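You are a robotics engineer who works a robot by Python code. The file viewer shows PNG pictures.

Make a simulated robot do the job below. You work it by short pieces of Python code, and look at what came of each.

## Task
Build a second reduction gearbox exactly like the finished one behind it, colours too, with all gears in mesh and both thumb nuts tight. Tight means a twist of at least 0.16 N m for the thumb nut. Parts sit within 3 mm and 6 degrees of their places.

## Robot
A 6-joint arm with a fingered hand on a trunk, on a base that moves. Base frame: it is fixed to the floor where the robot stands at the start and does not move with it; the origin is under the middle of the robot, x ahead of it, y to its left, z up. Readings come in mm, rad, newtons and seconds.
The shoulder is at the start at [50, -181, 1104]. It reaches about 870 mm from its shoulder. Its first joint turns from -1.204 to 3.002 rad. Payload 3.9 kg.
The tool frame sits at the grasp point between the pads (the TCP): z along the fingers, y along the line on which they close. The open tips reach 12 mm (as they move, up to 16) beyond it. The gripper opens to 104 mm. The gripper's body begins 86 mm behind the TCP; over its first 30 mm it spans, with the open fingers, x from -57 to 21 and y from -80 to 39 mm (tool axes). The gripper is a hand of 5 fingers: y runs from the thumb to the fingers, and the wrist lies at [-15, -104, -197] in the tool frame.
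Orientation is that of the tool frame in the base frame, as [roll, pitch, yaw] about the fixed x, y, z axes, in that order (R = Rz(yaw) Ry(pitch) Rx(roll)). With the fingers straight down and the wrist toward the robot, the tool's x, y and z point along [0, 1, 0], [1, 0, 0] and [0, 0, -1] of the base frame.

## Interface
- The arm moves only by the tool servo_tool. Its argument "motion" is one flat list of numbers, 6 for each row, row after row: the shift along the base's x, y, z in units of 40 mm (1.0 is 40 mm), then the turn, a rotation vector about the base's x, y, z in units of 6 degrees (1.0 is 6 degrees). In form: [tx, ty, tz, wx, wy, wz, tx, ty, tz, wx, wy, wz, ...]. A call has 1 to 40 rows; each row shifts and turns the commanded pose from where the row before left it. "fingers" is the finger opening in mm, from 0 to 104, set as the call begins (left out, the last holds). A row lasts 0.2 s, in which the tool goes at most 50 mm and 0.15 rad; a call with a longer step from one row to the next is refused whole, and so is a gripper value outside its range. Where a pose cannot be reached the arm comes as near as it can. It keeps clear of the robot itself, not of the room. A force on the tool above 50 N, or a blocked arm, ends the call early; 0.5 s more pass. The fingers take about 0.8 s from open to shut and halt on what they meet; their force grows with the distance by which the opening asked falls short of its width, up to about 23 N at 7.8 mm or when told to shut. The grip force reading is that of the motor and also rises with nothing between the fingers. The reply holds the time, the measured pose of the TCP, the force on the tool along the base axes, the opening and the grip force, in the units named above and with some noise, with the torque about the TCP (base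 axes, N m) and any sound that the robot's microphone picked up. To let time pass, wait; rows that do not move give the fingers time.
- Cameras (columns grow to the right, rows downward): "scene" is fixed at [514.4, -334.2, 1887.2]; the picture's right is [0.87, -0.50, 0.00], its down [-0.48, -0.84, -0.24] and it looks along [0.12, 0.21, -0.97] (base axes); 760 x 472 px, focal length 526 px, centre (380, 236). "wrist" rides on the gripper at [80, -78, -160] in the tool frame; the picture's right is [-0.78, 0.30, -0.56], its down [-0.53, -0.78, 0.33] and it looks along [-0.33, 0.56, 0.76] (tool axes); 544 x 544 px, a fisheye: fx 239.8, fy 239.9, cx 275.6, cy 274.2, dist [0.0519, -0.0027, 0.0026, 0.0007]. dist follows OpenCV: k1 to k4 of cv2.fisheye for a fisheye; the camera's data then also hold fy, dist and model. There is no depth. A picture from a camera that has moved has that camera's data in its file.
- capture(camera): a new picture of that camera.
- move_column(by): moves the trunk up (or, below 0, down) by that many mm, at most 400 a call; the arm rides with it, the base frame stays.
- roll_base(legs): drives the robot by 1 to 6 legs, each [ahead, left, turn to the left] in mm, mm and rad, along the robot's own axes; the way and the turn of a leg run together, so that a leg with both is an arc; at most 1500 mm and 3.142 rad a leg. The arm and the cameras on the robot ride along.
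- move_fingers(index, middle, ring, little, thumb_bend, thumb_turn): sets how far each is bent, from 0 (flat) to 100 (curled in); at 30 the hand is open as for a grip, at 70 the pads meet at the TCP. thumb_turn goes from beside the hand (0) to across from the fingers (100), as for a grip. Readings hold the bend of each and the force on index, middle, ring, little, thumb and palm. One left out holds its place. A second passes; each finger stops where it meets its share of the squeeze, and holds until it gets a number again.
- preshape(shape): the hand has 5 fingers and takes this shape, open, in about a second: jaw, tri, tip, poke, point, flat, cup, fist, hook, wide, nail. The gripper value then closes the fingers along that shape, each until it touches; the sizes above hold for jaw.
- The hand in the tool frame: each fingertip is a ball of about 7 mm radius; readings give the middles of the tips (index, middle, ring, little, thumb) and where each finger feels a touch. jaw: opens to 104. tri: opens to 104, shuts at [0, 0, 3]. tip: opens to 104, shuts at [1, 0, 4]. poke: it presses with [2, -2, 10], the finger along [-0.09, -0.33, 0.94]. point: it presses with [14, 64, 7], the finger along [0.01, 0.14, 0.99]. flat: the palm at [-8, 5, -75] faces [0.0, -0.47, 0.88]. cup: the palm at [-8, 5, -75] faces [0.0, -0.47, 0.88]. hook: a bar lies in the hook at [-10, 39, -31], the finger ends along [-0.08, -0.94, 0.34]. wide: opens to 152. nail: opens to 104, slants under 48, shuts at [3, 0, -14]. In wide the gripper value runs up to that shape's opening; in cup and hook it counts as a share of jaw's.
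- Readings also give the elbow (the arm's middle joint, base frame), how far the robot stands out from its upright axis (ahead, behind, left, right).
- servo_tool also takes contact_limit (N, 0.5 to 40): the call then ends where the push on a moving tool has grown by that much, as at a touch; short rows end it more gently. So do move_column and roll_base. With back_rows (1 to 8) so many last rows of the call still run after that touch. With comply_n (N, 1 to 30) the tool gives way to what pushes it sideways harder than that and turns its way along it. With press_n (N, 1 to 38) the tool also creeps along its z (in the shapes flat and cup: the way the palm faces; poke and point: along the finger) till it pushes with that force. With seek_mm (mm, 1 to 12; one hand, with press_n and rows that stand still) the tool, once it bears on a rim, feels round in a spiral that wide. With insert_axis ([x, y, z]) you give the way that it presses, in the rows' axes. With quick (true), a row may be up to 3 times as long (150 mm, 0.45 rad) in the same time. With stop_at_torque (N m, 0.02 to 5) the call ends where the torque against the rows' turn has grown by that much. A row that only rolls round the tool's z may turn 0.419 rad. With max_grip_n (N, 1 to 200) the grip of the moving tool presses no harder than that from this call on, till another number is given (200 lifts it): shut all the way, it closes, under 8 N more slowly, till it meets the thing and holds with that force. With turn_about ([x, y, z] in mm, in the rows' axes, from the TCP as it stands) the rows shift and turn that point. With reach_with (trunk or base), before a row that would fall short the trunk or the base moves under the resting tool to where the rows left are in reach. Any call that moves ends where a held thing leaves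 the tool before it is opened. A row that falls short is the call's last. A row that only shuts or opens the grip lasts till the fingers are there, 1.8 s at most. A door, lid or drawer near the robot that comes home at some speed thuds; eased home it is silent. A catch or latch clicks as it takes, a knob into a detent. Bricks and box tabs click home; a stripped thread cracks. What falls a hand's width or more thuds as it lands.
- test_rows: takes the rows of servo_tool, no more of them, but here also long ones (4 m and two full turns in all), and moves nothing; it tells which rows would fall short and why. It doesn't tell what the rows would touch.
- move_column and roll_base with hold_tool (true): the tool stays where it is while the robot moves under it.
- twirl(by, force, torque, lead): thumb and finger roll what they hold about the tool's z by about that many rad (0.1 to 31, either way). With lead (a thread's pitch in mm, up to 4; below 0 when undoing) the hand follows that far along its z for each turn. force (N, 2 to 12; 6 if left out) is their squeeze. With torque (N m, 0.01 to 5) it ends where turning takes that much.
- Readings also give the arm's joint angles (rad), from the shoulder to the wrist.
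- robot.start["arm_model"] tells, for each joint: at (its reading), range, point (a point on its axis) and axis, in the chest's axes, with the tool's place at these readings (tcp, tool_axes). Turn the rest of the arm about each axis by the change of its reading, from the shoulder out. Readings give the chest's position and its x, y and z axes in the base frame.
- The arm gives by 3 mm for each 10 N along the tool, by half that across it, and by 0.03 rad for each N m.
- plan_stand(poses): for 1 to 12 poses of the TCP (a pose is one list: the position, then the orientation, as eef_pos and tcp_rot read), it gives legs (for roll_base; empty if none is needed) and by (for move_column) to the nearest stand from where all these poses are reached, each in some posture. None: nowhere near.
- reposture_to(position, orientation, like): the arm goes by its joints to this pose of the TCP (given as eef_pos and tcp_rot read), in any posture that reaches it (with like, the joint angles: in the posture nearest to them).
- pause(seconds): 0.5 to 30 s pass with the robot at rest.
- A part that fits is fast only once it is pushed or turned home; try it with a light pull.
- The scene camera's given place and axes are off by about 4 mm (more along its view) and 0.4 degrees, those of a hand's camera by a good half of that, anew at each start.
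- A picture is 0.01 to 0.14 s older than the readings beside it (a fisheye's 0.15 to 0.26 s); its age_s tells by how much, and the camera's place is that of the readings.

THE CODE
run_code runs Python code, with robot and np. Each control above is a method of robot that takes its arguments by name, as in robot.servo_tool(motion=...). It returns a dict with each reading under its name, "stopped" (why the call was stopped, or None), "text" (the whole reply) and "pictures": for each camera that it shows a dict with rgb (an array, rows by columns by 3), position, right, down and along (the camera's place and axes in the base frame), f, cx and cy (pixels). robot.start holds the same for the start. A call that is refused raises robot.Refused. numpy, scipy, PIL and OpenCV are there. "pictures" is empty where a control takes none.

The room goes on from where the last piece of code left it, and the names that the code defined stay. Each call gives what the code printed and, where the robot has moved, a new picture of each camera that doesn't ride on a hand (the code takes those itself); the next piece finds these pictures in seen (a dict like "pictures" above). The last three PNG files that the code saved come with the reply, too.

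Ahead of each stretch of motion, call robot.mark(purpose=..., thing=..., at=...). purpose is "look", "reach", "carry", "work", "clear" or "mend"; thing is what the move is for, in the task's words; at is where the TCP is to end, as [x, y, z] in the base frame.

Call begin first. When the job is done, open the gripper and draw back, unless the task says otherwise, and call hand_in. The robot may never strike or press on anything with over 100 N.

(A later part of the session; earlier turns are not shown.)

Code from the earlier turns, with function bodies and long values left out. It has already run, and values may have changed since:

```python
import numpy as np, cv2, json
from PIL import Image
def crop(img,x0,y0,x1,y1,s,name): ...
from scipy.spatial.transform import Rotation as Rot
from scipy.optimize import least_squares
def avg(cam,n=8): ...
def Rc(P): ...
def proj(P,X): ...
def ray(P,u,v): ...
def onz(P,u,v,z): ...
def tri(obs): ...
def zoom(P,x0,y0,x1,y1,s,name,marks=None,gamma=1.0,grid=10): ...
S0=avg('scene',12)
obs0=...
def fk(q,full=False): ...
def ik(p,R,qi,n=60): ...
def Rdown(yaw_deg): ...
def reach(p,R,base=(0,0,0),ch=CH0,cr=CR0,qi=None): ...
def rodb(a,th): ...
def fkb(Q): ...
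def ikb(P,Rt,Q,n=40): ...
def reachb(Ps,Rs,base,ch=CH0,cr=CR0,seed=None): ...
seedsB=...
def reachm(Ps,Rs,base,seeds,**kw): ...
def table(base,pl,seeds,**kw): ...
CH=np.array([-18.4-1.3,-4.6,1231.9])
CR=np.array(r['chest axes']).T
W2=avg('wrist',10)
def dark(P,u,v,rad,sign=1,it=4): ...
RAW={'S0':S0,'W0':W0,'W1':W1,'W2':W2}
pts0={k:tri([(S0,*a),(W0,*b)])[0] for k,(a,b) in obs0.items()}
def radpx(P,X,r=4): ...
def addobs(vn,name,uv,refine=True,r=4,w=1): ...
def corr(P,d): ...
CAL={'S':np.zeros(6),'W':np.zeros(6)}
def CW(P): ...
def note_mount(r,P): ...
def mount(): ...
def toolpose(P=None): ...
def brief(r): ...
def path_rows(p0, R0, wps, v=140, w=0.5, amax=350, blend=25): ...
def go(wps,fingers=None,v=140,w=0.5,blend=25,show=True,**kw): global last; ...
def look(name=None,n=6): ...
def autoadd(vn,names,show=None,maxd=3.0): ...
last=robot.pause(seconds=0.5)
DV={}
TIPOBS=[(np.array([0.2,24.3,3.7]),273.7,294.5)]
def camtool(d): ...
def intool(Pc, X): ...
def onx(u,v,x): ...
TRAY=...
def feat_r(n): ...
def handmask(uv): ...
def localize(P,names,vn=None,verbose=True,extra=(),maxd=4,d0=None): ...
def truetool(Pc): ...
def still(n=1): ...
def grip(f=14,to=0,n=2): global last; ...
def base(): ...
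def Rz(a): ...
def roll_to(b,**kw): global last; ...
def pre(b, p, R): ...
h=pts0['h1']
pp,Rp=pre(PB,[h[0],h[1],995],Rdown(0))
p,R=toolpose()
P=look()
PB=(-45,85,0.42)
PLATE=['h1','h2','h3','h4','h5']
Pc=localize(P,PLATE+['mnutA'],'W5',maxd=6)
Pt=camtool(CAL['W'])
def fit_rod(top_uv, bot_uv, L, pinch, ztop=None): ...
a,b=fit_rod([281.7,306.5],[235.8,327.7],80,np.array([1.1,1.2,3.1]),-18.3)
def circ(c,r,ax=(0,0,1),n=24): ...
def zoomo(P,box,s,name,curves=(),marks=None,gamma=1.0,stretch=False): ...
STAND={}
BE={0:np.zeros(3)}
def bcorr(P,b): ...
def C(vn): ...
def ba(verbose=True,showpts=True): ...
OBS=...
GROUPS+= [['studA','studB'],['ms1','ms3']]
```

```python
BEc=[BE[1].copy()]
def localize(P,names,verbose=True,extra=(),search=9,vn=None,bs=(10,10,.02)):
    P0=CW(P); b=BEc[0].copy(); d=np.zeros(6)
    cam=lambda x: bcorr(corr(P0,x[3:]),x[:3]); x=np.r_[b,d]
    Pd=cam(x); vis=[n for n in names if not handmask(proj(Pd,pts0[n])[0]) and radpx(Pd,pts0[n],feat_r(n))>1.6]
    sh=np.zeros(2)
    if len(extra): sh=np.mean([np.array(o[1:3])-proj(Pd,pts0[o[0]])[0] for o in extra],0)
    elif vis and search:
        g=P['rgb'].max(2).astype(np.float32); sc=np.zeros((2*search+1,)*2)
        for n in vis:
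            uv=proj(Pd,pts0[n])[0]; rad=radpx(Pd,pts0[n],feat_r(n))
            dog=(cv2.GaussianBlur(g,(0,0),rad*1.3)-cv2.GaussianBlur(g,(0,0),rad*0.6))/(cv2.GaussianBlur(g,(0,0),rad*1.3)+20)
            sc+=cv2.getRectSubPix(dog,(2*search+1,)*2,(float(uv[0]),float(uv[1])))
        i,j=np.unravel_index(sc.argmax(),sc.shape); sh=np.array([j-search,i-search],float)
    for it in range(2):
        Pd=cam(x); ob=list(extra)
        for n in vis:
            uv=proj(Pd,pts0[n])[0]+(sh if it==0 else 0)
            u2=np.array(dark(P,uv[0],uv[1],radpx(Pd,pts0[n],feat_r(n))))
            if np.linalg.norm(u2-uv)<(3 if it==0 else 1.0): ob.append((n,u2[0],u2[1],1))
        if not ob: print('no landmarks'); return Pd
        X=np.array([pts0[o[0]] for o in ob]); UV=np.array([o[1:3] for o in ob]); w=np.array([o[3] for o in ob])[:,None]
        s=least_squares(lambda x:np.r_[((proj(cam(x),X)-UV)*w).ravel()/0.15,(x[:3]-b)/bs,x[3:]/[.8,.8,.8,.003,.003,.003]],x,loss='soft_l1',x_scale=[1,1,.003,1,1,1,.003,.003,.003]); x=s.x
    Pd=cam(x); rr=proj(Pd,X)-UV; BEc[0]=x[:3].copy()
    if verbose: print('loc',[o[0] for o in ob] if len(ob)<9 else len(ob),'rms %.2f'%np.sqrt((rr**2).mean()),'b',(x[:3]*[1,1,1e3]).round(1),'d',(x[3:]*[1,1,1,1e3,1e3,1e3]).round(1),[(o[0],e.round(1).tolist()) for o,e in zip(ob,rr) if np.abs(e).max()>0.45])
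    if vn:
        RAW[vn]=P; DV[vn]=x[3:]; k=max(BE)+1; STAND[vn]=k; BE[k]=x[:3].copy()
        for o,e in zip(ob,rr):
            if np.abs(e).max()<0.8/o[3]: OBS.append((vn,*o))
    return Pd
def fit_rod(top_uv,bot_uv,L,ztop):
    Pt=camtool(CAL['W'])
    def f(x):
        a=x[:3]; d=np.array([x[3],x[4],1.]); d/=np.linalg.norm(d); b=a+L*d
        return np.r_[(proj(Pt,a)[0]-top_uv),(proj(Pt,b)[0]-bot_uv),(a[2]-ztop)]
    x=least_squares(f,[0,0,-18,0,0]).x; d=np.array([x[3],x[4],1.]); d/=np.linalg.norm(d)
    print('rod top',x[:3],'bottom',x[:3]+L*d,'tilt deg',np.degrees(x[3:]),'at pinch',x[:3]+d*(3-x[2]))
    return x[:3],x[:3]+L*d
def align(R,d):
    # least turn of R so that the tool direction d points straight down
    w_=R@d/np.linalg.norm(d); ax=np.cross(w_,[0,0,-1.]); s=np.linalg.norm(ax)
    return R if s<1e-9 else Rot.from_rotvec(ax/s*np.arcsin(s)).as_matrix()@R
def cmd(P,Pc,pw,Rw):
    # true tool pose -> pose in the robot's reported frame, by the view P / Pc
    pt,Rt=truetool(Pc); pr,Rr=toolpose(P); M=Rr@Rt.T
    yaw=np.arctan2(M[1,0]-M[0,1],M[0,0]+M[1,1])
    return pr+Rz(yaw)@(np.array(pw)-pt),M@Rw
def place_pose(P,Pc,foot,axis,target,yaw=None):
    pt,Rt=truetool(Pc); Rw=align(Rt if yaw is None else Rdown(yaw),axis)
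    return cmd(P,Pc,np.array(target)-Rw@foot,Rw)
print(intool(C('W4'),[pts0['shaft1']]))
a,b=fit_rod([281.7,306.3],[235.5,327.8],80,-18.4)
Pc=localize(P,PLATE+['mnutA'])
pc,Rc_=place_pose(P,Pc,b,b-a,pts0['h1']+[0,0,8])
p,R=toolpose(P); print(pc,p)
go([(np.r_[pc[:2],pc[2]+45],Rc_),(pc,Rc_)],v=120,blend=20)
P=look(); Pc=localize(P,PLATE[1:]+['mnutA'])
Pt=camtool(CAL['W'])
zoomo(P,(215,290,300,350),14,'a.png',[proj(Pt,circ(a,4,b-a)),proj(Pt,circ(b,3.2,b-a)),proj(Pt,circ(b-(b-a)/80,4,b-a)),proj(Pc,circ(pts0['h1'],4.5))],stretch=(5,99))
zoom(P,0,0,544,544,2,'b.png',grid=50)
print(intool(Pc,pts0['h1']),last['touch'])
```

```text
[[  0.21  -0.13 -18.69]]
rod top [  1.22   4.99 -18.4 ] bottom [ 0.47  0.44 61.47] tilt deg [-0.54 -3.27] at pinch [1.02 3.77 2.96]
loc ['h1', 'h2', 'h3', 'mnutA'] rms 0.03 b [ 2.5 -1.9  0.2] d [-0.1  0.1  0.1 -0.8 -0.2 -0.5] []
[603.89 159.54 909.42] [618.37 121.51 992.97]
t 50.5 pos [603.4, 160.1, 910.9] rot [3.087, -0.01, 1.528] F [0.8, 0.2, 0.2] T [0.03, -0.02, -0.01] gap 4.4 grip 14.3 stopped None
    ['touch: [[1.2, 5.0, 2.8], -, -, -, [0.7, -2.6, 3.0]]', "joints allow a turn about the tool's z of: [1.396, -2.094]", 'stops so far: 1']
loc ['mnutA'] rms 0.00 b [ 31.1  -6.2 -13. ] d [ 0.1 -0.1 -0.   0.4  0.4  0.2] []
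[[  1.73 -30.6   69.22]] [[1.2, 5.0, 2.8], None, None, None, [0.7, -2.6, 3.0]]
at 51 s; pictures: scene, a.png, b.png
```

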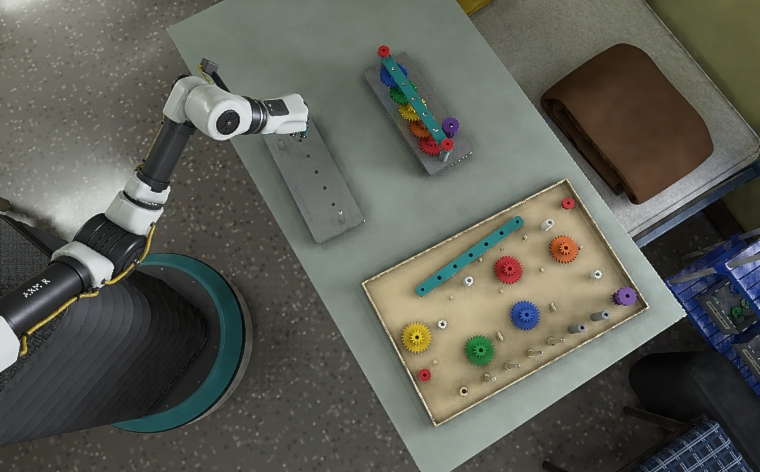

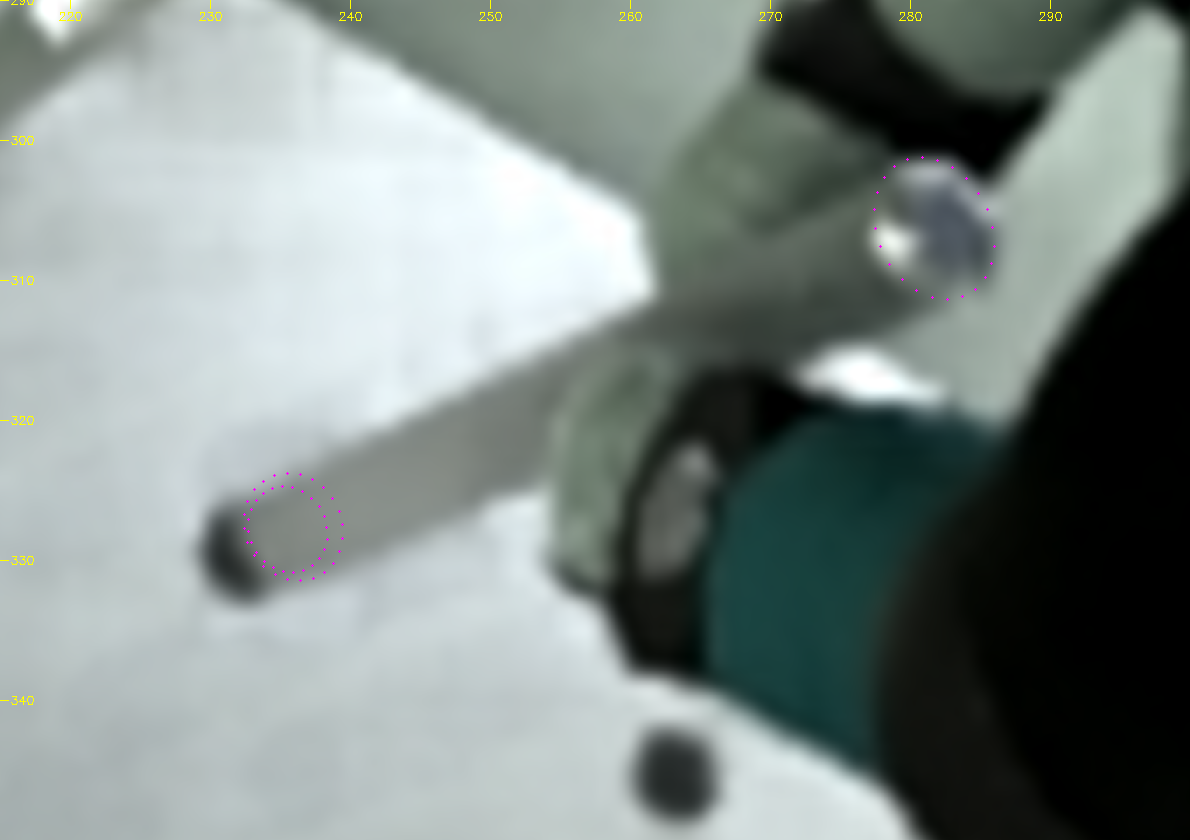

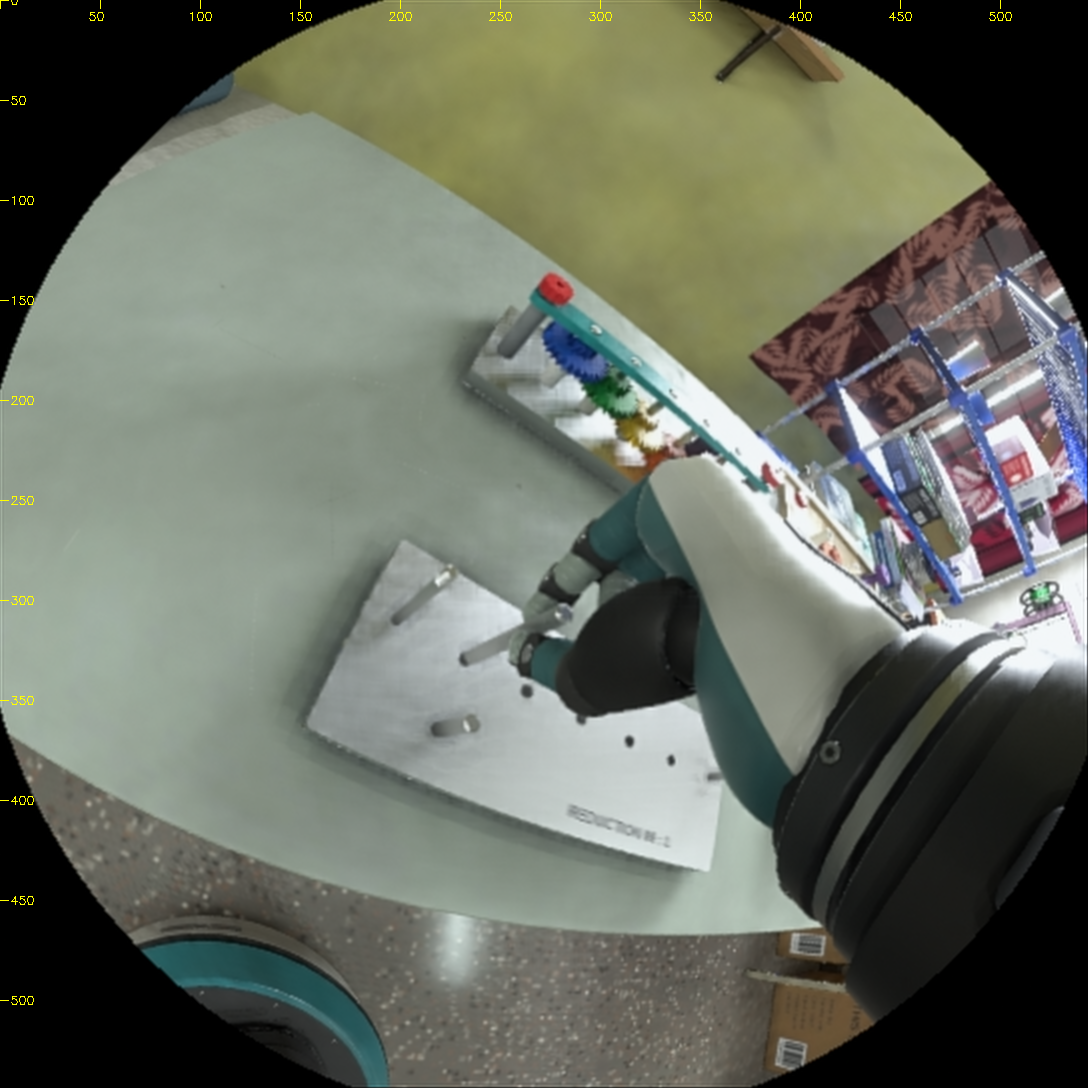

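```python
HP=np.array([(325,228),(352,226),(375,255),(420,290),(460,310),(544,320),(544,544),(420,544),(410,465),(390,430),(380,400),(358,365),(350,348),(320,356),(297,362),(278,352),(276,325),(292,290),(290,258),(318,238)],np.float32)
def segd(p,a,b):
    p,a,b=map(np.array,(p,a,b)); t=np.clip((p-a)@(b-a)/((b-a)@(b-a)),0,1); return np.linalg.norm(p-a-t*(b-a))
def handmask(uv):
    u,v=float(uv[0]),float(uv[1])
    if np.hypot(u-272,v-272)>262 or cv2.pointPolygonTest(HP,(u,v),True)>-4: return True
    ti,tt=proj(camtool(CAL['W']),np.array(last['fingertips'])[[0,4]])
    return segd(uv,ti,(305,262))<17 or segd(uv,tt,(295,338))<17
BEc[0]=BE[1].copy()
Pc=localize(P,['h2','h4','h5','mnutA'],vn='W6',extra=[('studA',225.3,285,0.3),('post',236,362.3,0.3)])
print(intool(Pc,pts0['h1']),b)
pt,Rt=truetool(Pc); print('foot-hole',pt+Rt@b-pts0['h1'],'axis',Rt@(b-a)/80)
zoomo(P,(190,275,350,395),7,'a.png',[proj(Pt,circ(a,4,b-a)),proj(Pt,circ(b,3.2,b-a))]+[proj(Pc,circ(pts0[k],4.4)) for k in PLATE],marks=proj(Pc,[pts0['studA'],pts0['post']]));
```

```text
loc ['studA', 'post', 'h2', 'h4', 'h5', 'mnutA'] rms 0.57 b [ 2.3 -2.1  0.3] d [ 0.1 -0.1 -0.2  0.6 -0.1  0.5] [('studA', [0.9, 1.2]), ('post', [0.3, -1.3])]
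[[-0.17  0.52 70.99]] [ 0.47  0.44 61.47]
foot-hole [-0.58  0.55  9.51] axis [-0.  0. -1.]
at 51 s; pictures: a.png
```

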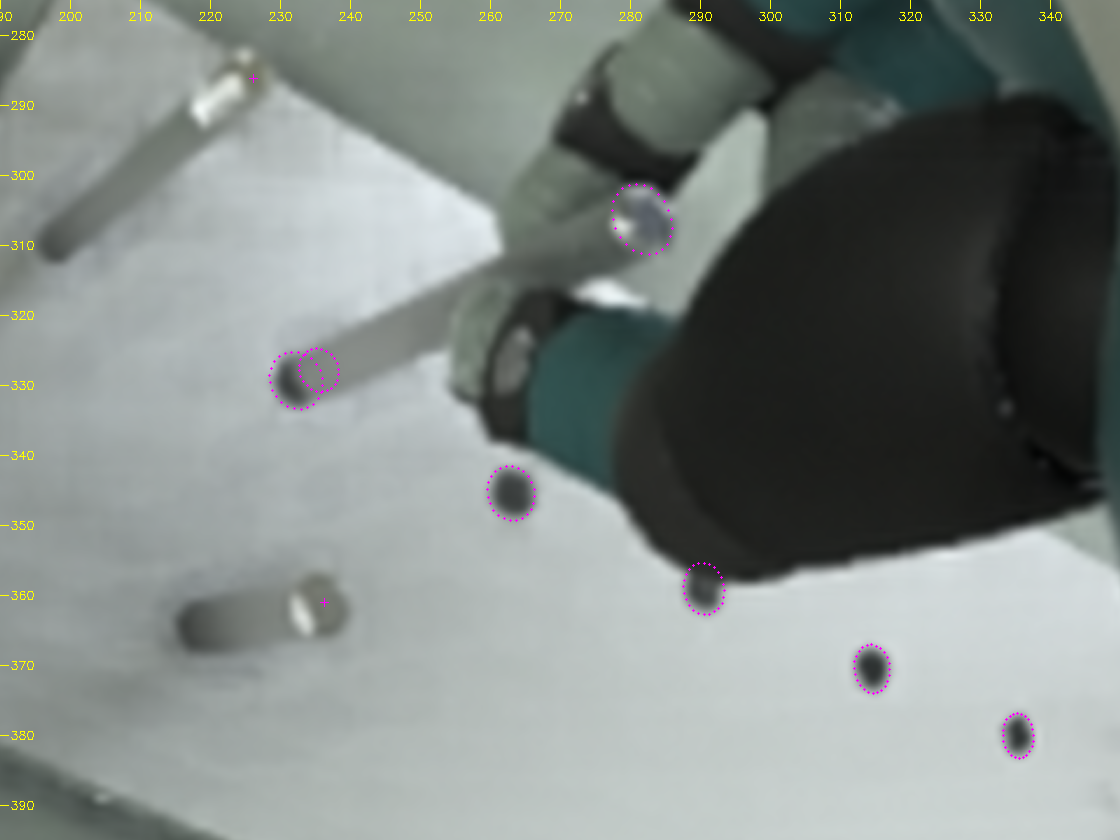

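```python
pc,Rc_=place_pose(P,Pc,b,b-a,pts0['h1']+[0,0,4])
def lin(d,n):
    return [float(x) for x in (list(np.array(d)/40/n)+[0,0,0])*n]
def down(d,step=3,**kw):
    global last
    last=robot.servo_tool(motion=lin([0,0,-d],int(np.ceil(abs(d)/step))),**kw); brief(last); return last
p0_,R0_=toolpose()
rows=path_rows(p0_,R0_,[(pc,Rc_)],v=30)+lin([0,0,-24],8)
last=robot.servo_tool(motion=rows,contact_limit=4); brief(last)
P=look(); Pc=localize(P,['h2','h4','h5','mnutA'])
pt,Rt=truetool(Pc); print('foot-hole',pt+Rt@b-pts0['h1'],'axis',Rt@(b-a)/80)
zoomo(P,(215,290,300,350),14,'a.png',[proj(Pt,circ(a,4,b-a)),proj(Pt,circ(b,3.2,b-a)),proj(Pc,circ(pts0['h1'],4.3))],stretch=(5,99));
```

```text
t 53.2 pos [603.8, 156.9, 885.1] rot [3.079, -0.01, 1.528] F [-0.1, 0.3, 0.6] T [0.01, -0.02, -0.02] gap 4.3 grip 14.3 stopped stopped in row 10: the force on the tool changed by as much as was asked; the commanded pose now lies on the row's line, as far along as the tool got
    ['touch: [[1.0, 4.4, 2.9], -, -, -, [1.0, -3.0, 2.6]]', "joints allow a turn about the tool's z of: [1.396, -1.92]", 'stops so far: 1', "stopped in row 10: the force on the tool changed by as much as was asked; the commanded pose now lies on the row's line, as far along as the tool got"]
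loc ['h4', 'h5', 'mnutA'] rms 0.02 b [ 1.6 -1.3 -1.9] d [-0.1  0.1  0.2 -0.3 -0.9  0.3] []
foot-hole [  0.6   -0.7  -16.13] axis [ 0. -0. -1.]
at 53 s; pictures: scene, a.png
```

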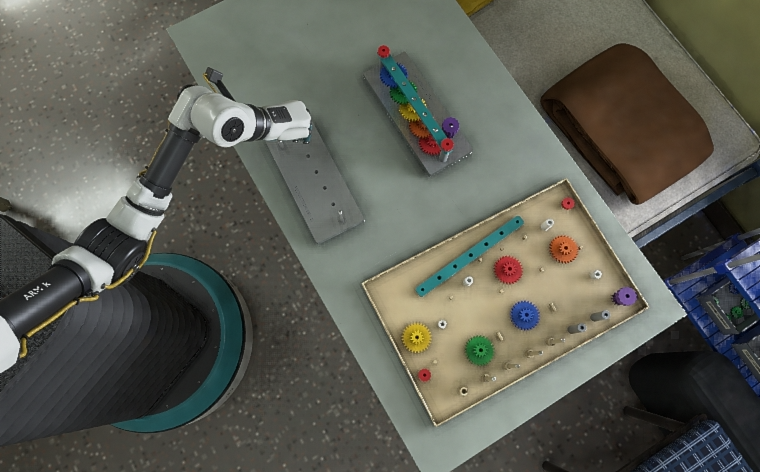

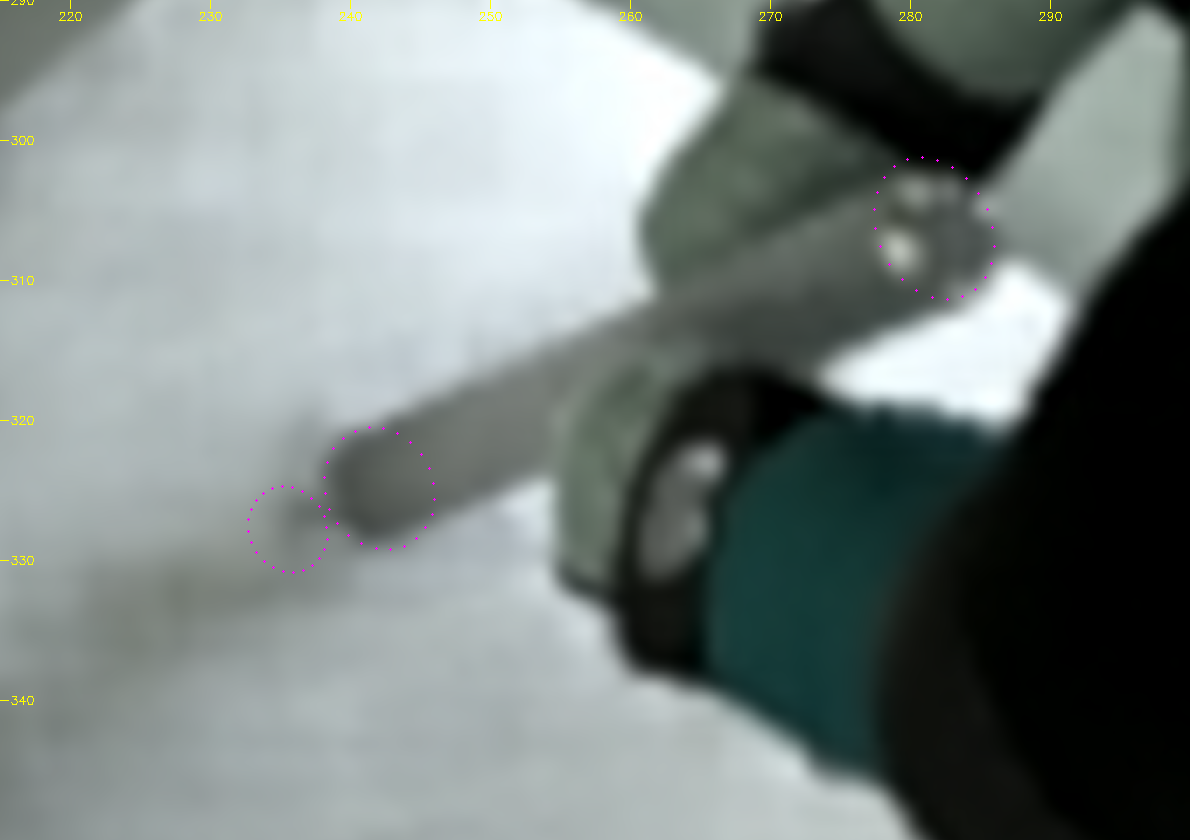

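```python
robot.mark(purpose='work',thing='shaft',at=[604,157,884])
last=robot.servo_tool(motion=still(5),press_n=10); brief(last)
P=look(); Pc=localize(P,['h2','h4','h5','mnutA'])
pt,Rt=truetool(Pc); print('foot-hole',pt+Rt@b-pts0['h1'],'axis',Rt@(b-a)/80, last['fingertips'])
zoomo(P,(215,290,300,350),12,'a.png',[proj(Pt,circ(a,4,b-a)),proj(Pc,circ(pts0['h1']+[0,0,64],4)),proj(Pc,circ(pts0['h1'],4.3))],stretch=(5,99));
```

```text
t 54.4 pos [605.1, 158.3, 884.9] rot [3.072, -0.01, 1.528] F [-0.4, -0.5, 8.6] T [0.0, 0.0, -0.01] gap 4.4 grip 13.9 stopped None
    ['mean force: [0.21, -0.05, 6.53]', 'touch: [[1.6, 4.4, 3.1], -, -, -, [0.9, -3.1, 3.0]]', "joints allow a turn about the tool's z of: [1.222, -1.92]", 'stops so far: 1']
loc ['h4', 'h5', 'mnutA'] rms 0.01 b [ 0.6 -2.3 -2.8] d [-0.1  0.1  0.2 -0.4 -0.6  0.1] []
foot-hole [  1.2   -0.64 -17.04] axis [ 0.01  0.   -1.  ] [[0.8, 8.8, 3.9], [-8.3, -2.9, -59.0], [-25.0, -5.0, -66.0], [-37.2, -6.1, -70.2], [0.1, -8.4, 3.3]]
at 54 s; pictures: scene, a.png
```

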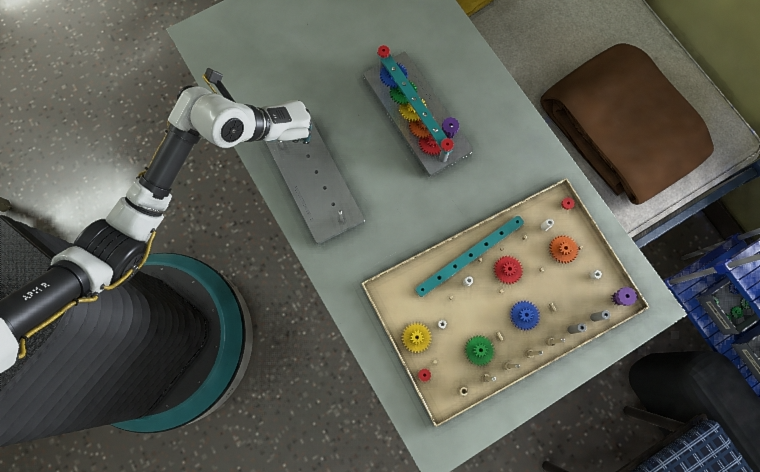

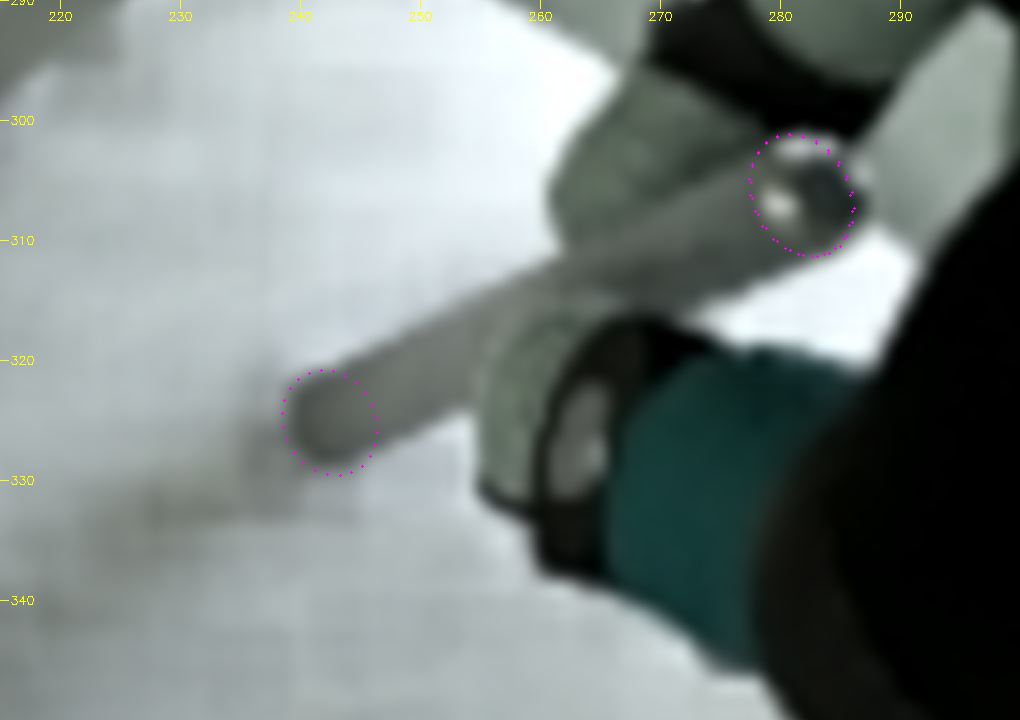

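```python
def choose_stand(p,yaw,zs=(0,100),frm=None,minm=0.3,elb=0.8,bxmax=170):
    frm=PB if frm is None else frm
    cand=[(bx,by,h) for bx in range(0,bxmax+1,17) for by in range(-330,91,30) for h in np.arange(-0.1,0.95,0.07)]
    cand=np.array(cand); best=[]
    ok=np.ones(len(cand),bool); mm=np.ones(len(cand))*9
    for dz in zs:
        Rb=Rot.from_euler('z',cand[:,2:3]).as_matrix(); d=np.array(p)+[0,0,dz]-np.c_[cand[:,:2],np.zeros(len(cand))]
        Pr=np.einsum('nji,nj->ni',Rb,d); Rr=Rb.transpose(0,2,1)@Rdown(yaw)
        Q,e,m,pts=reachb(Pr,Rr,(0,0,0),ch=CH,cr=CR,seed=seedsB[0])
        ok&=(e<1)&(m>minm)&(Q[:,2]>elb)&(pts[:,2,2]>985)&(Q[:,1]<1.05)&(np.abs(Q[:,4])>0.8); mm=np.minimum(mm,m)
    cost=np.hypot(cand[:,0]-frm[0],cand[:,1]-frm[1])+450*np.abs(cand[:,2]-frm[2])
    if not ok.any(): print('no stand'); return None
    i=np.where(ok)[0][cost[ok].argmin()]; print('stand',cand[i],'margin %.2f'%mm[i]); return tuple(cand[i])
CH=np.array([-18,-4,1233.]); 
for n,y in [('shaft2',-25),('shaft3',-25),('shaft4',-25),('shaft5',-25),('pil1',-25),('pil2',-20),('knob',0),('nut2',0),('sp2',0),('sp4',0),('orange',0),('red',0),('yellow',0),('nut1',0),('sp1',0)]:
    print(n,end=' '); choose_stand(pts0[n]-[0,0,10],y)
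def release(to,n=2):
    global last
    last=robot.servo_tool(motion=still(n),fingers=to); brief(last)
def travel(b,p,R,up,zc,fingers=None,slow=0):
    # rise, swing to the pose that rides to (p,R), then drive
    p0,R0=toolpose(); pp,Rp=pre(b,p,R)
    if slow: go([(p0+[0,0,slow],R0)],v=50,show=False); p0,R0=toolpose()
    go([(np.r_[p0[:2],max(p0[2]+up,zc)],R0),(pp,Rp)],v=180,blend=25,fingers=fingers)
    roll_to(b)
robot.mark(purpose='clear',thing='shaft',at=[604,158,945])
release(26)
s=pts0['shaft2']; TB=choose_stand(s-[0,0,18],-25)
robot.mark(purpose='reach',thing='shaft',at=[float(s[0]),float(s[1]),885.])
travel(TB,s+[0,0,45],Rdown(-25),50,950)
P=look(); BEc[0]=np.zeros(3); Pc=localize(P,TRAY,vn='W7')
zoomo(P,(180,240,320,380),7,'a.png',[proj(Pc,circ(pts0[k],4)) for k in ['shaft2','shaft3','shaft4']]);
```

```text
shaft2 stand [ 0.   60.    0.39] margin 0.76
shaft3 stand [34.   30.    0.39] margin 0.73
shaft4 stand [85.   30.    0.39] margin 0.73
shaft5 stand [119.     0.     0.39] margin 0.70
pil1 stand [153.   -30.     0.46] margin 0.75
pil2 stand [ 170.   -150.      0.46] margin 0.70
knob stand [ 170.   -270.      0.81] margin 0.77
nut2 no stand
sp2 stand [ 170.   -240.      0.74] margin 0.77
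sp4 stand [170.   -60.     0.53] margin 0.73
orange stand [170.   -60.     0.67] margin 0.81
red stand [102.    60.     0.46] margin 0.82
yellow stand [ 0.   90.    0.25] margin 0.82
nut1 stand [ 0.   90.    0.18] margin 0.85
sp1 stand [ 0.   60.    0.39] margin 0.90
t 56.9 pos [606.6, 157.8, 885.5] rot [3.072, -0.01, 1.528] F [0.5, 0.0, 0.7] T [-0.06, 0.0, -0.02] gap 28.0 grip 0.1 stopped None
    ['mean force: [-0.14, 0.06, 0.09]', "joints allow a turn about the tool's z of: [1.222, -1.92]", 'stops so far: 1']
stand [ 0.   60.    0.39] margin 0.78
t 61.6 pos [647.1, -416.7, 940.7] rot [-3.132, 0.004, 1.147] F [-0.3, 1.2, -0.4] T [-0.02, -0.01, -0.01] gap 27.9 grip 0.0 stopped None
    ["joints allow a turn about the tool's z of: [0.873, -0.524]", 'stops so far: 1']
t 63.2 pos [691.4, -458.8, 940.6] rot [-3.132, 0.002, 1.137] F [0.4, 0.9, -0.6] T [-0.04, 0.02, 0.03] gap 28.1 grip 0.2 stopped None
    ['stops so far: 1']
   base [-4.0, 57.2, 0.39] want (np.float64(0.0), np.float64(60.0), np.float64(0.39))
loc 20 rms 0.11 b [ 1.  -1.   0.1] d [-0.6  0.3  1.3 -1.6 -2.7 -0.1] []
at 63 s; pictures: scene, a.png
```

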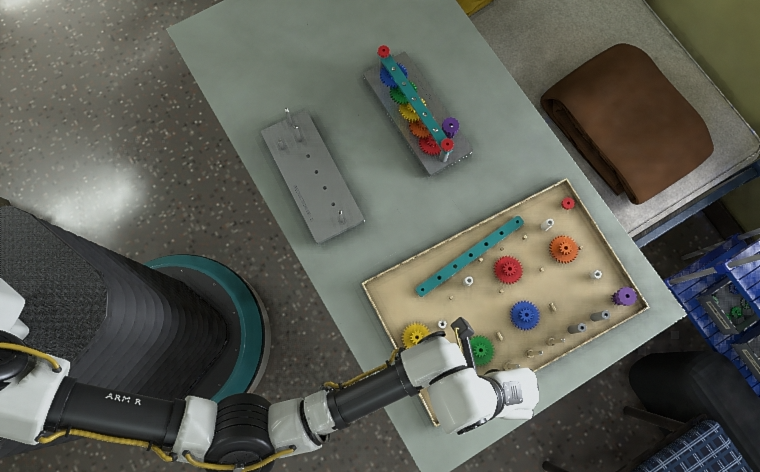

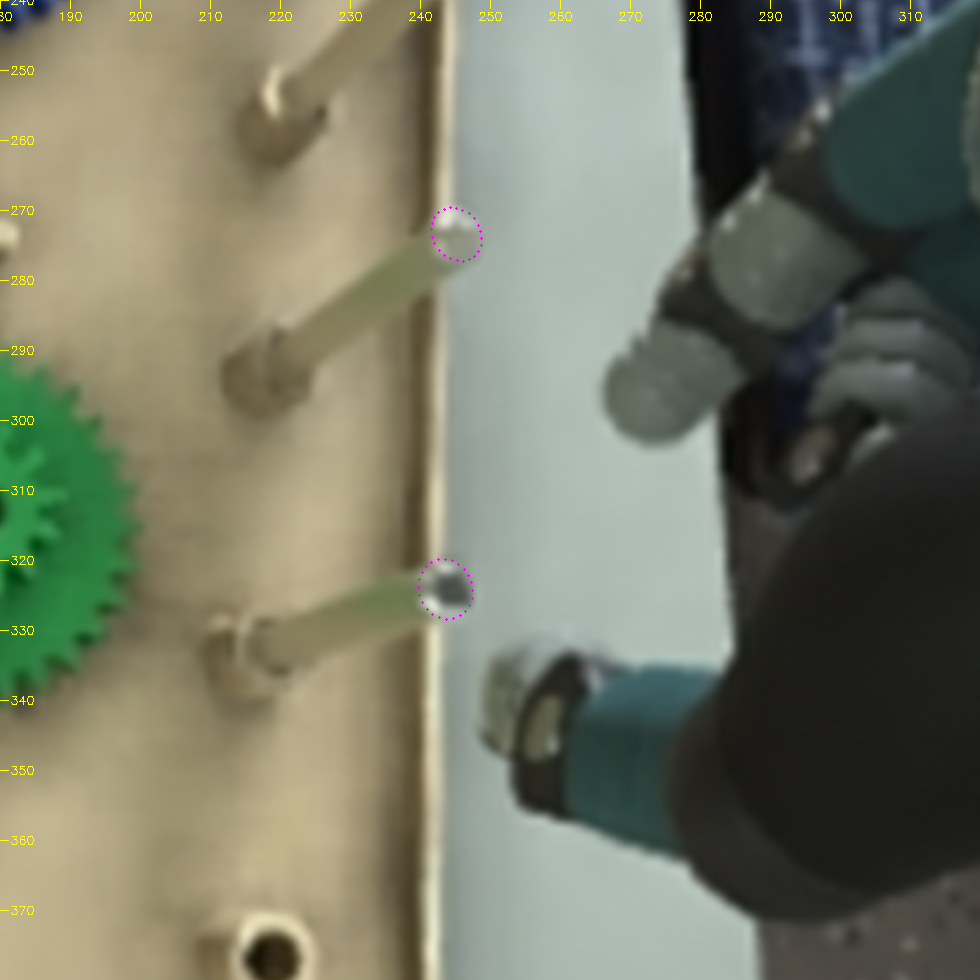

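```python
GO=np.array([1.0,2.3,0])
def grasp_pose(P,Pc,X,ztool,yaw,off=None):
    Rw=Rdown(yaw); o=(GO if off is None else np.array(off,float))*[1,1,0]+[0,0,ztool]
    return cmd(P,Pc,np.array(X)-Rw@o,Rw)
def approach(X,ztool,yaw,names,fingers=None,tol=0.7,off=None,via=22,v=70):
    global P,Pc
    pc,Rw=grasp_pose(P,Pc,X,ztool,yaw,off); p0,_=toolpose(P)
    wps=[(pc,Rw)] if p0[2]<pc[2]+via+5 else [(pc+[0,0,via],Rw),(pc,Rw)]
    go(wps,v=v,blend=8,fingers=fingers)
    P=look(); Pc=localize(P,names); q=intool(Pc,X)[0]; o=(GO if off is None else np.array(off,float))
    print('want',pc,'in tool',q)
    if np.hypot(*(q[:2]-o[:2]))>tol or abs(q[2]-ztool)>2.0:
        pc,Rw=grasp_pose(P,Pc,X,ztool,yaw,off); go([(pc,Rw)],v=30)
        P=look(); Pc=localize(P,names); q=intool(Pc,X)[0]; print('in tool',q)
    return q
q=approach(s,-18.5,-25,TRAY)
o1=zoomo(P,(220,290,300,350),7,None,[proj(Pc,circ(s,4))])
grip(14)
P=look(); Pc=localize(P,TRAY); q=intool(Pc,s)[0]; print(q)
o2=zoomo(P,(220,290,300,350),7,None,[proj(Pc,circ(s,4))])
Image.fromarray(np.hstack([o1,o2])).save('a.png')
```

```text
t 64.7 pos [689.0, -455.9, 885.8] rot [3.139, 0.002, 1.137] F [-0.6, -0.3, -0.2] T [0.0, 0.01, 0.0] gap 28.1 grip 0.0 stopped None
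    ["joints allow a turn about the tool's z of: [0.873, -0.524]", 'stops so far: 1']
loc 17 rms 0.08 b [ 1.   0.6 -0.4] d [ 0.2 -0.1 -0.2  1.   2.1  0. ] []
want [ 689.1  -454.86  886.49] in tool [  0.06   4.66 -16.81]
t 65.3 pos [690.0, -456.2, 885.5] rot [3.138, -0.005, 1.136] F [0.6, -0.2, -0.3] T [-0.01, 0.01, 0.01] gap 28.1 grip 0.1 stopped None
    ["joints allow a turn about the tool's z of: [0.873, -0.524]", 'stops so far: 1']
loc 18 rms 0.11 b [ 0.6 -0.  -1. ] d [-0.1  0.1  0.2 -0.8  1.7 -1.3] []
in tool [  1.17   2.53 -18.14]
t 67.8 pos [690.1, -455.8, 885.3] rot [3.138, -0.005, 1.136] F [0.2, 1.5, 0.3] T [0.0, -0.02, 0.02] gap 1.1 grip 14.2 stopped stopped in row 2: the held thing left the tool; the commanded pose is now the measured one
    ['mean force: [-0.31, -0.06, 0.1]', "joints allow a turn about the tool's z of: [0.873, -0.524]", 'stops so far: 1', 'stopped in row 2: the held thing left the tool; the commanded pose is now the measured one']
   tips [4.0, -8.2, -1.9] [-3.1, 5.1, -2.1] [0.1, 0.0, 0.0, 0.0, 0.0, 0.1] [-0.31, -0.06, 0.1]
loc 14 rms 0.18 b [  3.6   9.2 -18.6] d [-0.2  0.1  0.2 -1.6 -0.2 -0.4] [('green', [0.6, 0.0]), ('sp1', [0.7, -0.1])]
[ -5.07  11.05 -18.59]
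at 68 s; pictures: scene, a.png
```

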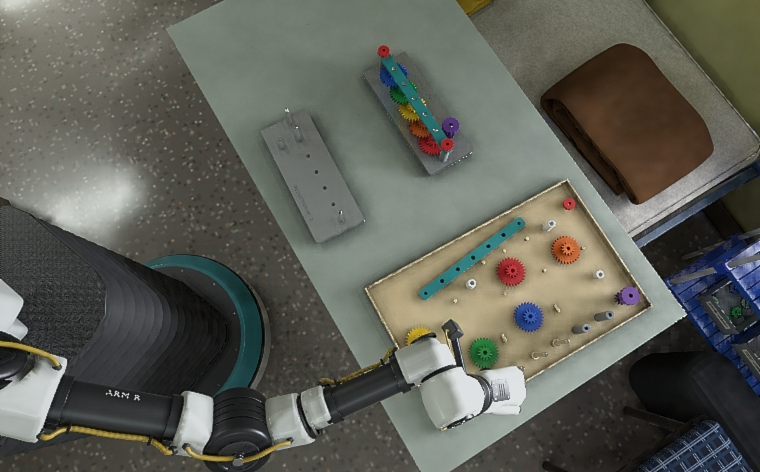

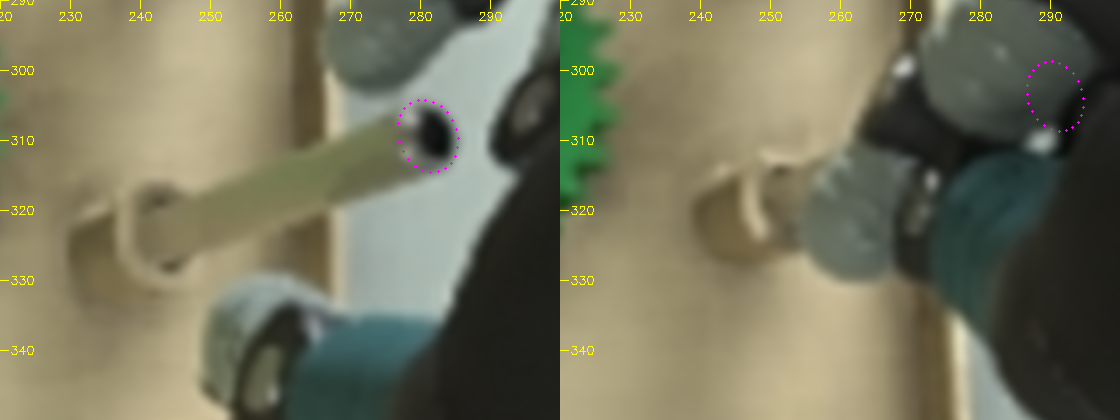

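```python
zoom(P,0,0,544,544,2,'a.png',grid=50)
S1=avg('scene',6)
o=np.hstack([zoom(S0,480,180,660,400,3,None),zoom(S1,480,180,660,400,3,None)]); Image.fromarray(o).save('b.png')
print(last['text'])
```

```text
clock: 67.8
eef_pos: [690.1, -455.8, 885.3]
tcp_rot: [3.138, -0.005, 1.136]
ft_force: [0.2, 1.5, 0.3]
mean force: [-0.31, -0.06, 0.1]
ft_torque: [0.0, -0.02, 0.02]
finger_gap: 1.1
grasp_force: 14.2
shape: tip
bend: [75.0, 93.0, 96.0, 97.0, 75.0, 100.0]
finger forces: [0.1, 0.0, 0.0, 0.0, 0.0, 0.1]
fingertips: [[4.0, -8.2, -1.9], [-9.4, -4.8, -48.6], [-24.7, -7.4, -55.7], [-35.7, -7.7, -62.7], [-3.1, 5.1, -2.1]]
joint angles: [0.506, 0.953, 0.0, 0.941, 0.59, -1.012, 0.384]
elbow: [295.7, -307.9, 1073.8]
joints allow a turn about the tool's z of: [0.873, -0.524]
trunk travel left (down, up): [-337.0, 120.0]
robot x, y, heading: [-4.2, 57.4, 0.39]
stands out: [485.0, 306.0, 284.0, 799.0]
chest position: [-17.7, 47.4, 1232.5]
chest axes: [[0.9234, 0.3818, -0.0404], [-0.3819, 0.9242, 0.0042], [0.039, 0.0115, 0.9992]]
stops so far: 1
stopped in row 2: the held thing left the tool; the commanded pose is now the measured one
at 68 s; pictures: a.png, b.png
```

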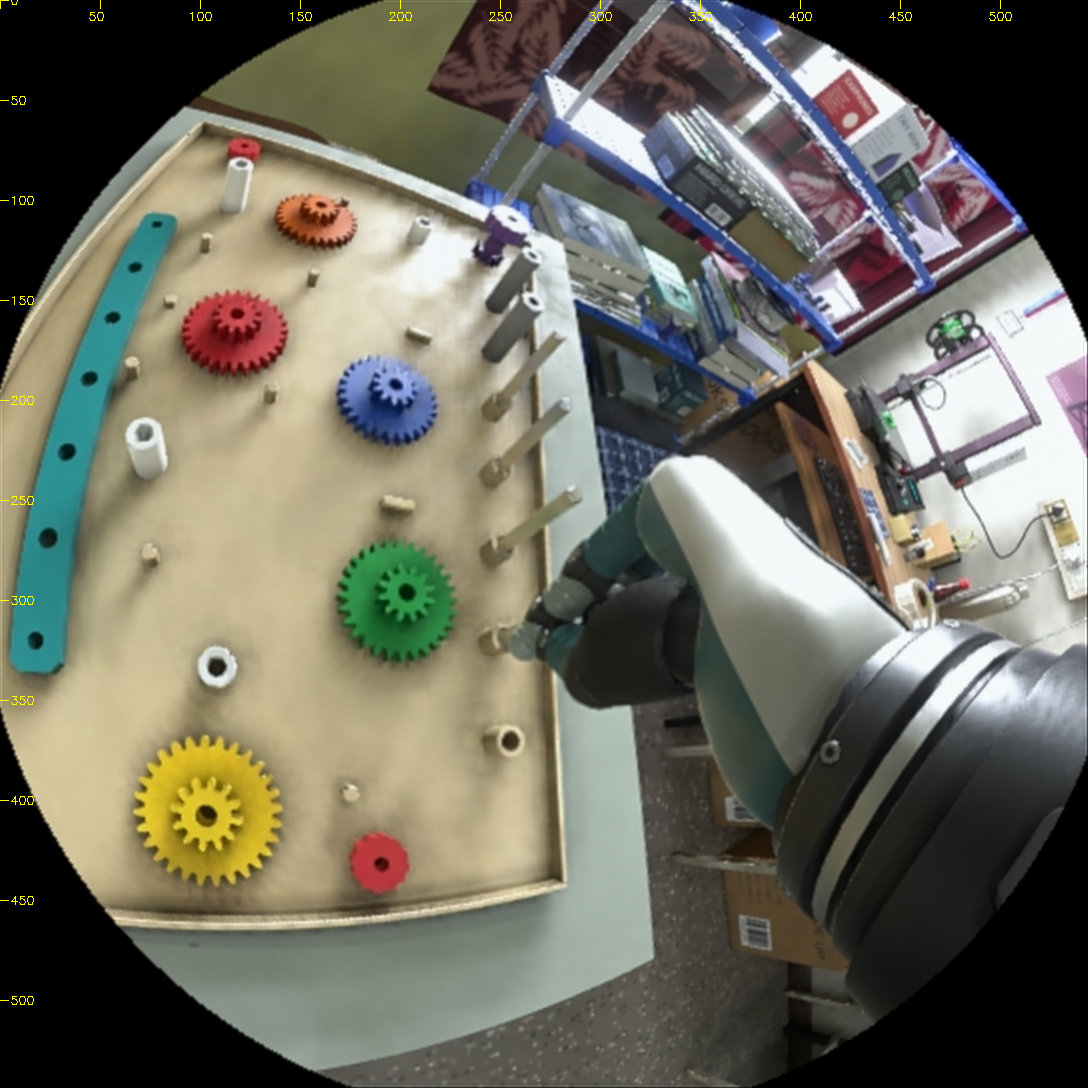

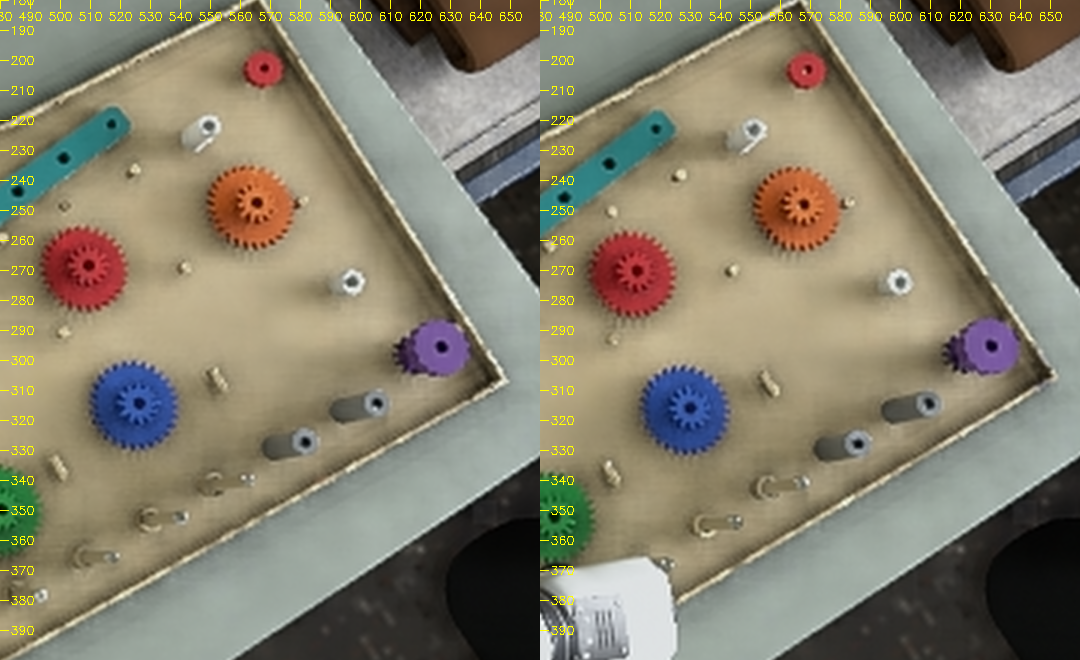

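```python
robot.mark(purpose='mend',thing='shaft',at=[700,-455,885])
b_before=np.array([0.6,0.0,-0.001]); b_after=BEc[0].copy()
def moveset(names,b_after,b_before):
    c=np.array([650.,0,0])
    for n in names:
        X=Rz(-b_after[2])@(pts0[n]-c-[b_after[0],b_after[1],0])+c
        pts0[n]=Rz(b_before[2])@(X-c)+c+[b_before[0],b_before[1],0]
TRAYALL=TRAY+['knob','shaft1','shaft2','shaft3','shaft4','shaft5']
# old observations keep their own (renamed) points
for n in TRAYALL: pts0[n+'_0']=pts0[n].copy()
OBS=[(o[0],o[1]+'_0',*o[2:]) if o[1] in TRAYALL else o for o in OBS]
GROUPS+=[[n+'_0' for n in g] for g in GROUPS if g[0] in TRAYALL]
moveset(TRAYALL,b_after,b_before); BEc[0]=b_before.copy()
Pm=P
p,R=toolpose()
go([(p+[0,0,36],R)],v=40)
release(26)
P=look(); Pc=localize(P,TRAY)
zoomo(P,(200,240,320,380),7,'a.png',[proj(Pc,circ(pts0[k],4)) for k in ['shaft2','shaft3','shaft4']]+[proj(Pc,circ(pts0[k]-[0,0,64],4)) for k in ['shaft2','shaft3','shaft4']]);
print(pts0['shaft2'],last['fingertips'])
```

```text
t 70.2 pos [689.9, -455.4, 919.8] rot [3.138, -0.005, 1.136] F [-0.9, 0.4, 0.3] T [0.01, -0.02, 0.02] gap 0.2 grip 13.8 stopped None
    ["joints allow a turn about the tool's z of: [0.873, -0.524]", 'stops so far: 1']
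t 71.8 pos [689.7, -455.0, 919.6] rot [3.138, -0.005, 1.136] F [0.3, 0.3, -0.1] T [0.0, 0.03, -0.01] gap 25.7 grip 0.1 stopped None
    ['mean force: [-0.02, 0.27, 0.22]', "joints allow a turn about the tool's z of: [0.873, -0.524]", 'stops so far: 1']
loc 20 rms 0.17 b [ 1.  -0.4 -2. ] d [-0.2  0.1  0.3  0.4 -1.1  0.8] [('green', [0.5, -0.2]), ('sp1', [0.6, 0.0])]
[ 697.71 -464.2   903.25] [[0.0, 18.6, 3.7], [-9.6, -4.0, -47.1], [-24.9, -7.3, -54.6], [-36.0, -8.0, -62.6], [0.5, -21.1, 3.9]]
at 72 s; pictures: scene, a.png
```

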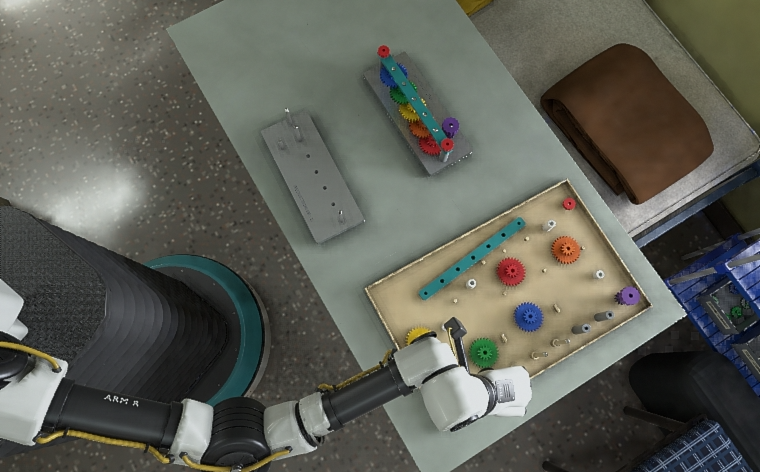

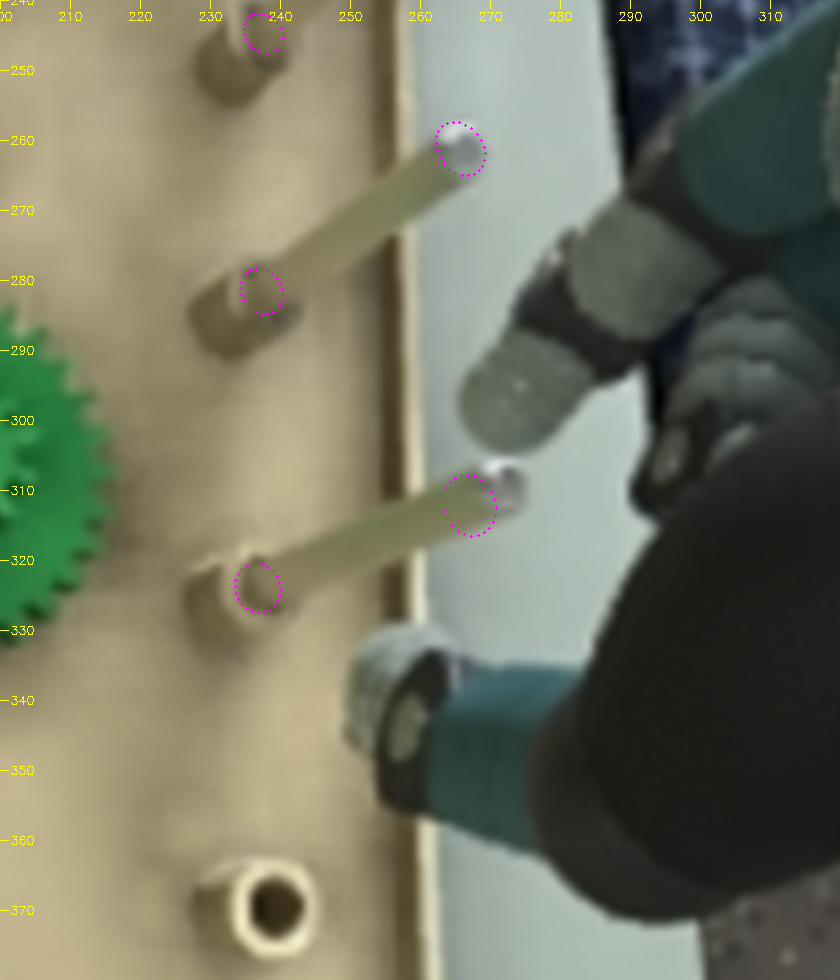

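```python
top=onz(Pc,271.6,309.2,903.25); sock=onz(Pc,237.3,323.8,839.3); ax=(top-sock)/np.linalg.norm(top-sock); print(top,sock,ax)
g=top-21.5*ax
robot.mark(purpose='reach',thing='shaft',at=[float(g[0]),float(g[1]),885.])
GO=np.array([0.6,2.0,0])
q=approach(g,3,-25,TRAY,tol=0.6)
o1=zoomo(P,(220,290,300,350),7,None,[proj(Pc,circ(top,4))])
Image.fromarray(o1).save('a.png'); print(last['fingertips'])
```

```text
[ 700.82 -469.26  903.25] [ 697.89 -464.79  839.3 ] [ 0.05 -0.07  1.  ]
t 73.7 pos [698.7, -469.2, 885.8] rot [3.14, 0.002, 1.137] F [0.0, 0.3, -0.3] T [0.01, -0.01, 0.02] gap 25.8 grip 0.0 stopped None
    ["joints allow a turn about the tool's z of: [0.698, -0.349]", 'stops so far: 1']
loc 17 rms 0.19 b [-1.4  2.7  0.2] d [-0.6  0.3  1.   0.4  2.4 -0.7] [('green', [0.7, -0.3]), ('sp1', [0.5, -0.0])]
want [ 697.56 -467.16  885.3 ] in tool [0.42 1.55 3.46]
[[0.0, 18.6, 3.7], [-9.6, -4.0, -47.1], [-24.9, -7.3, -54.6], [-36.0, -8.0, -62.6], [0.5, -21.1, 3.9]]
at 74 s; pictures: scene, a.png
```

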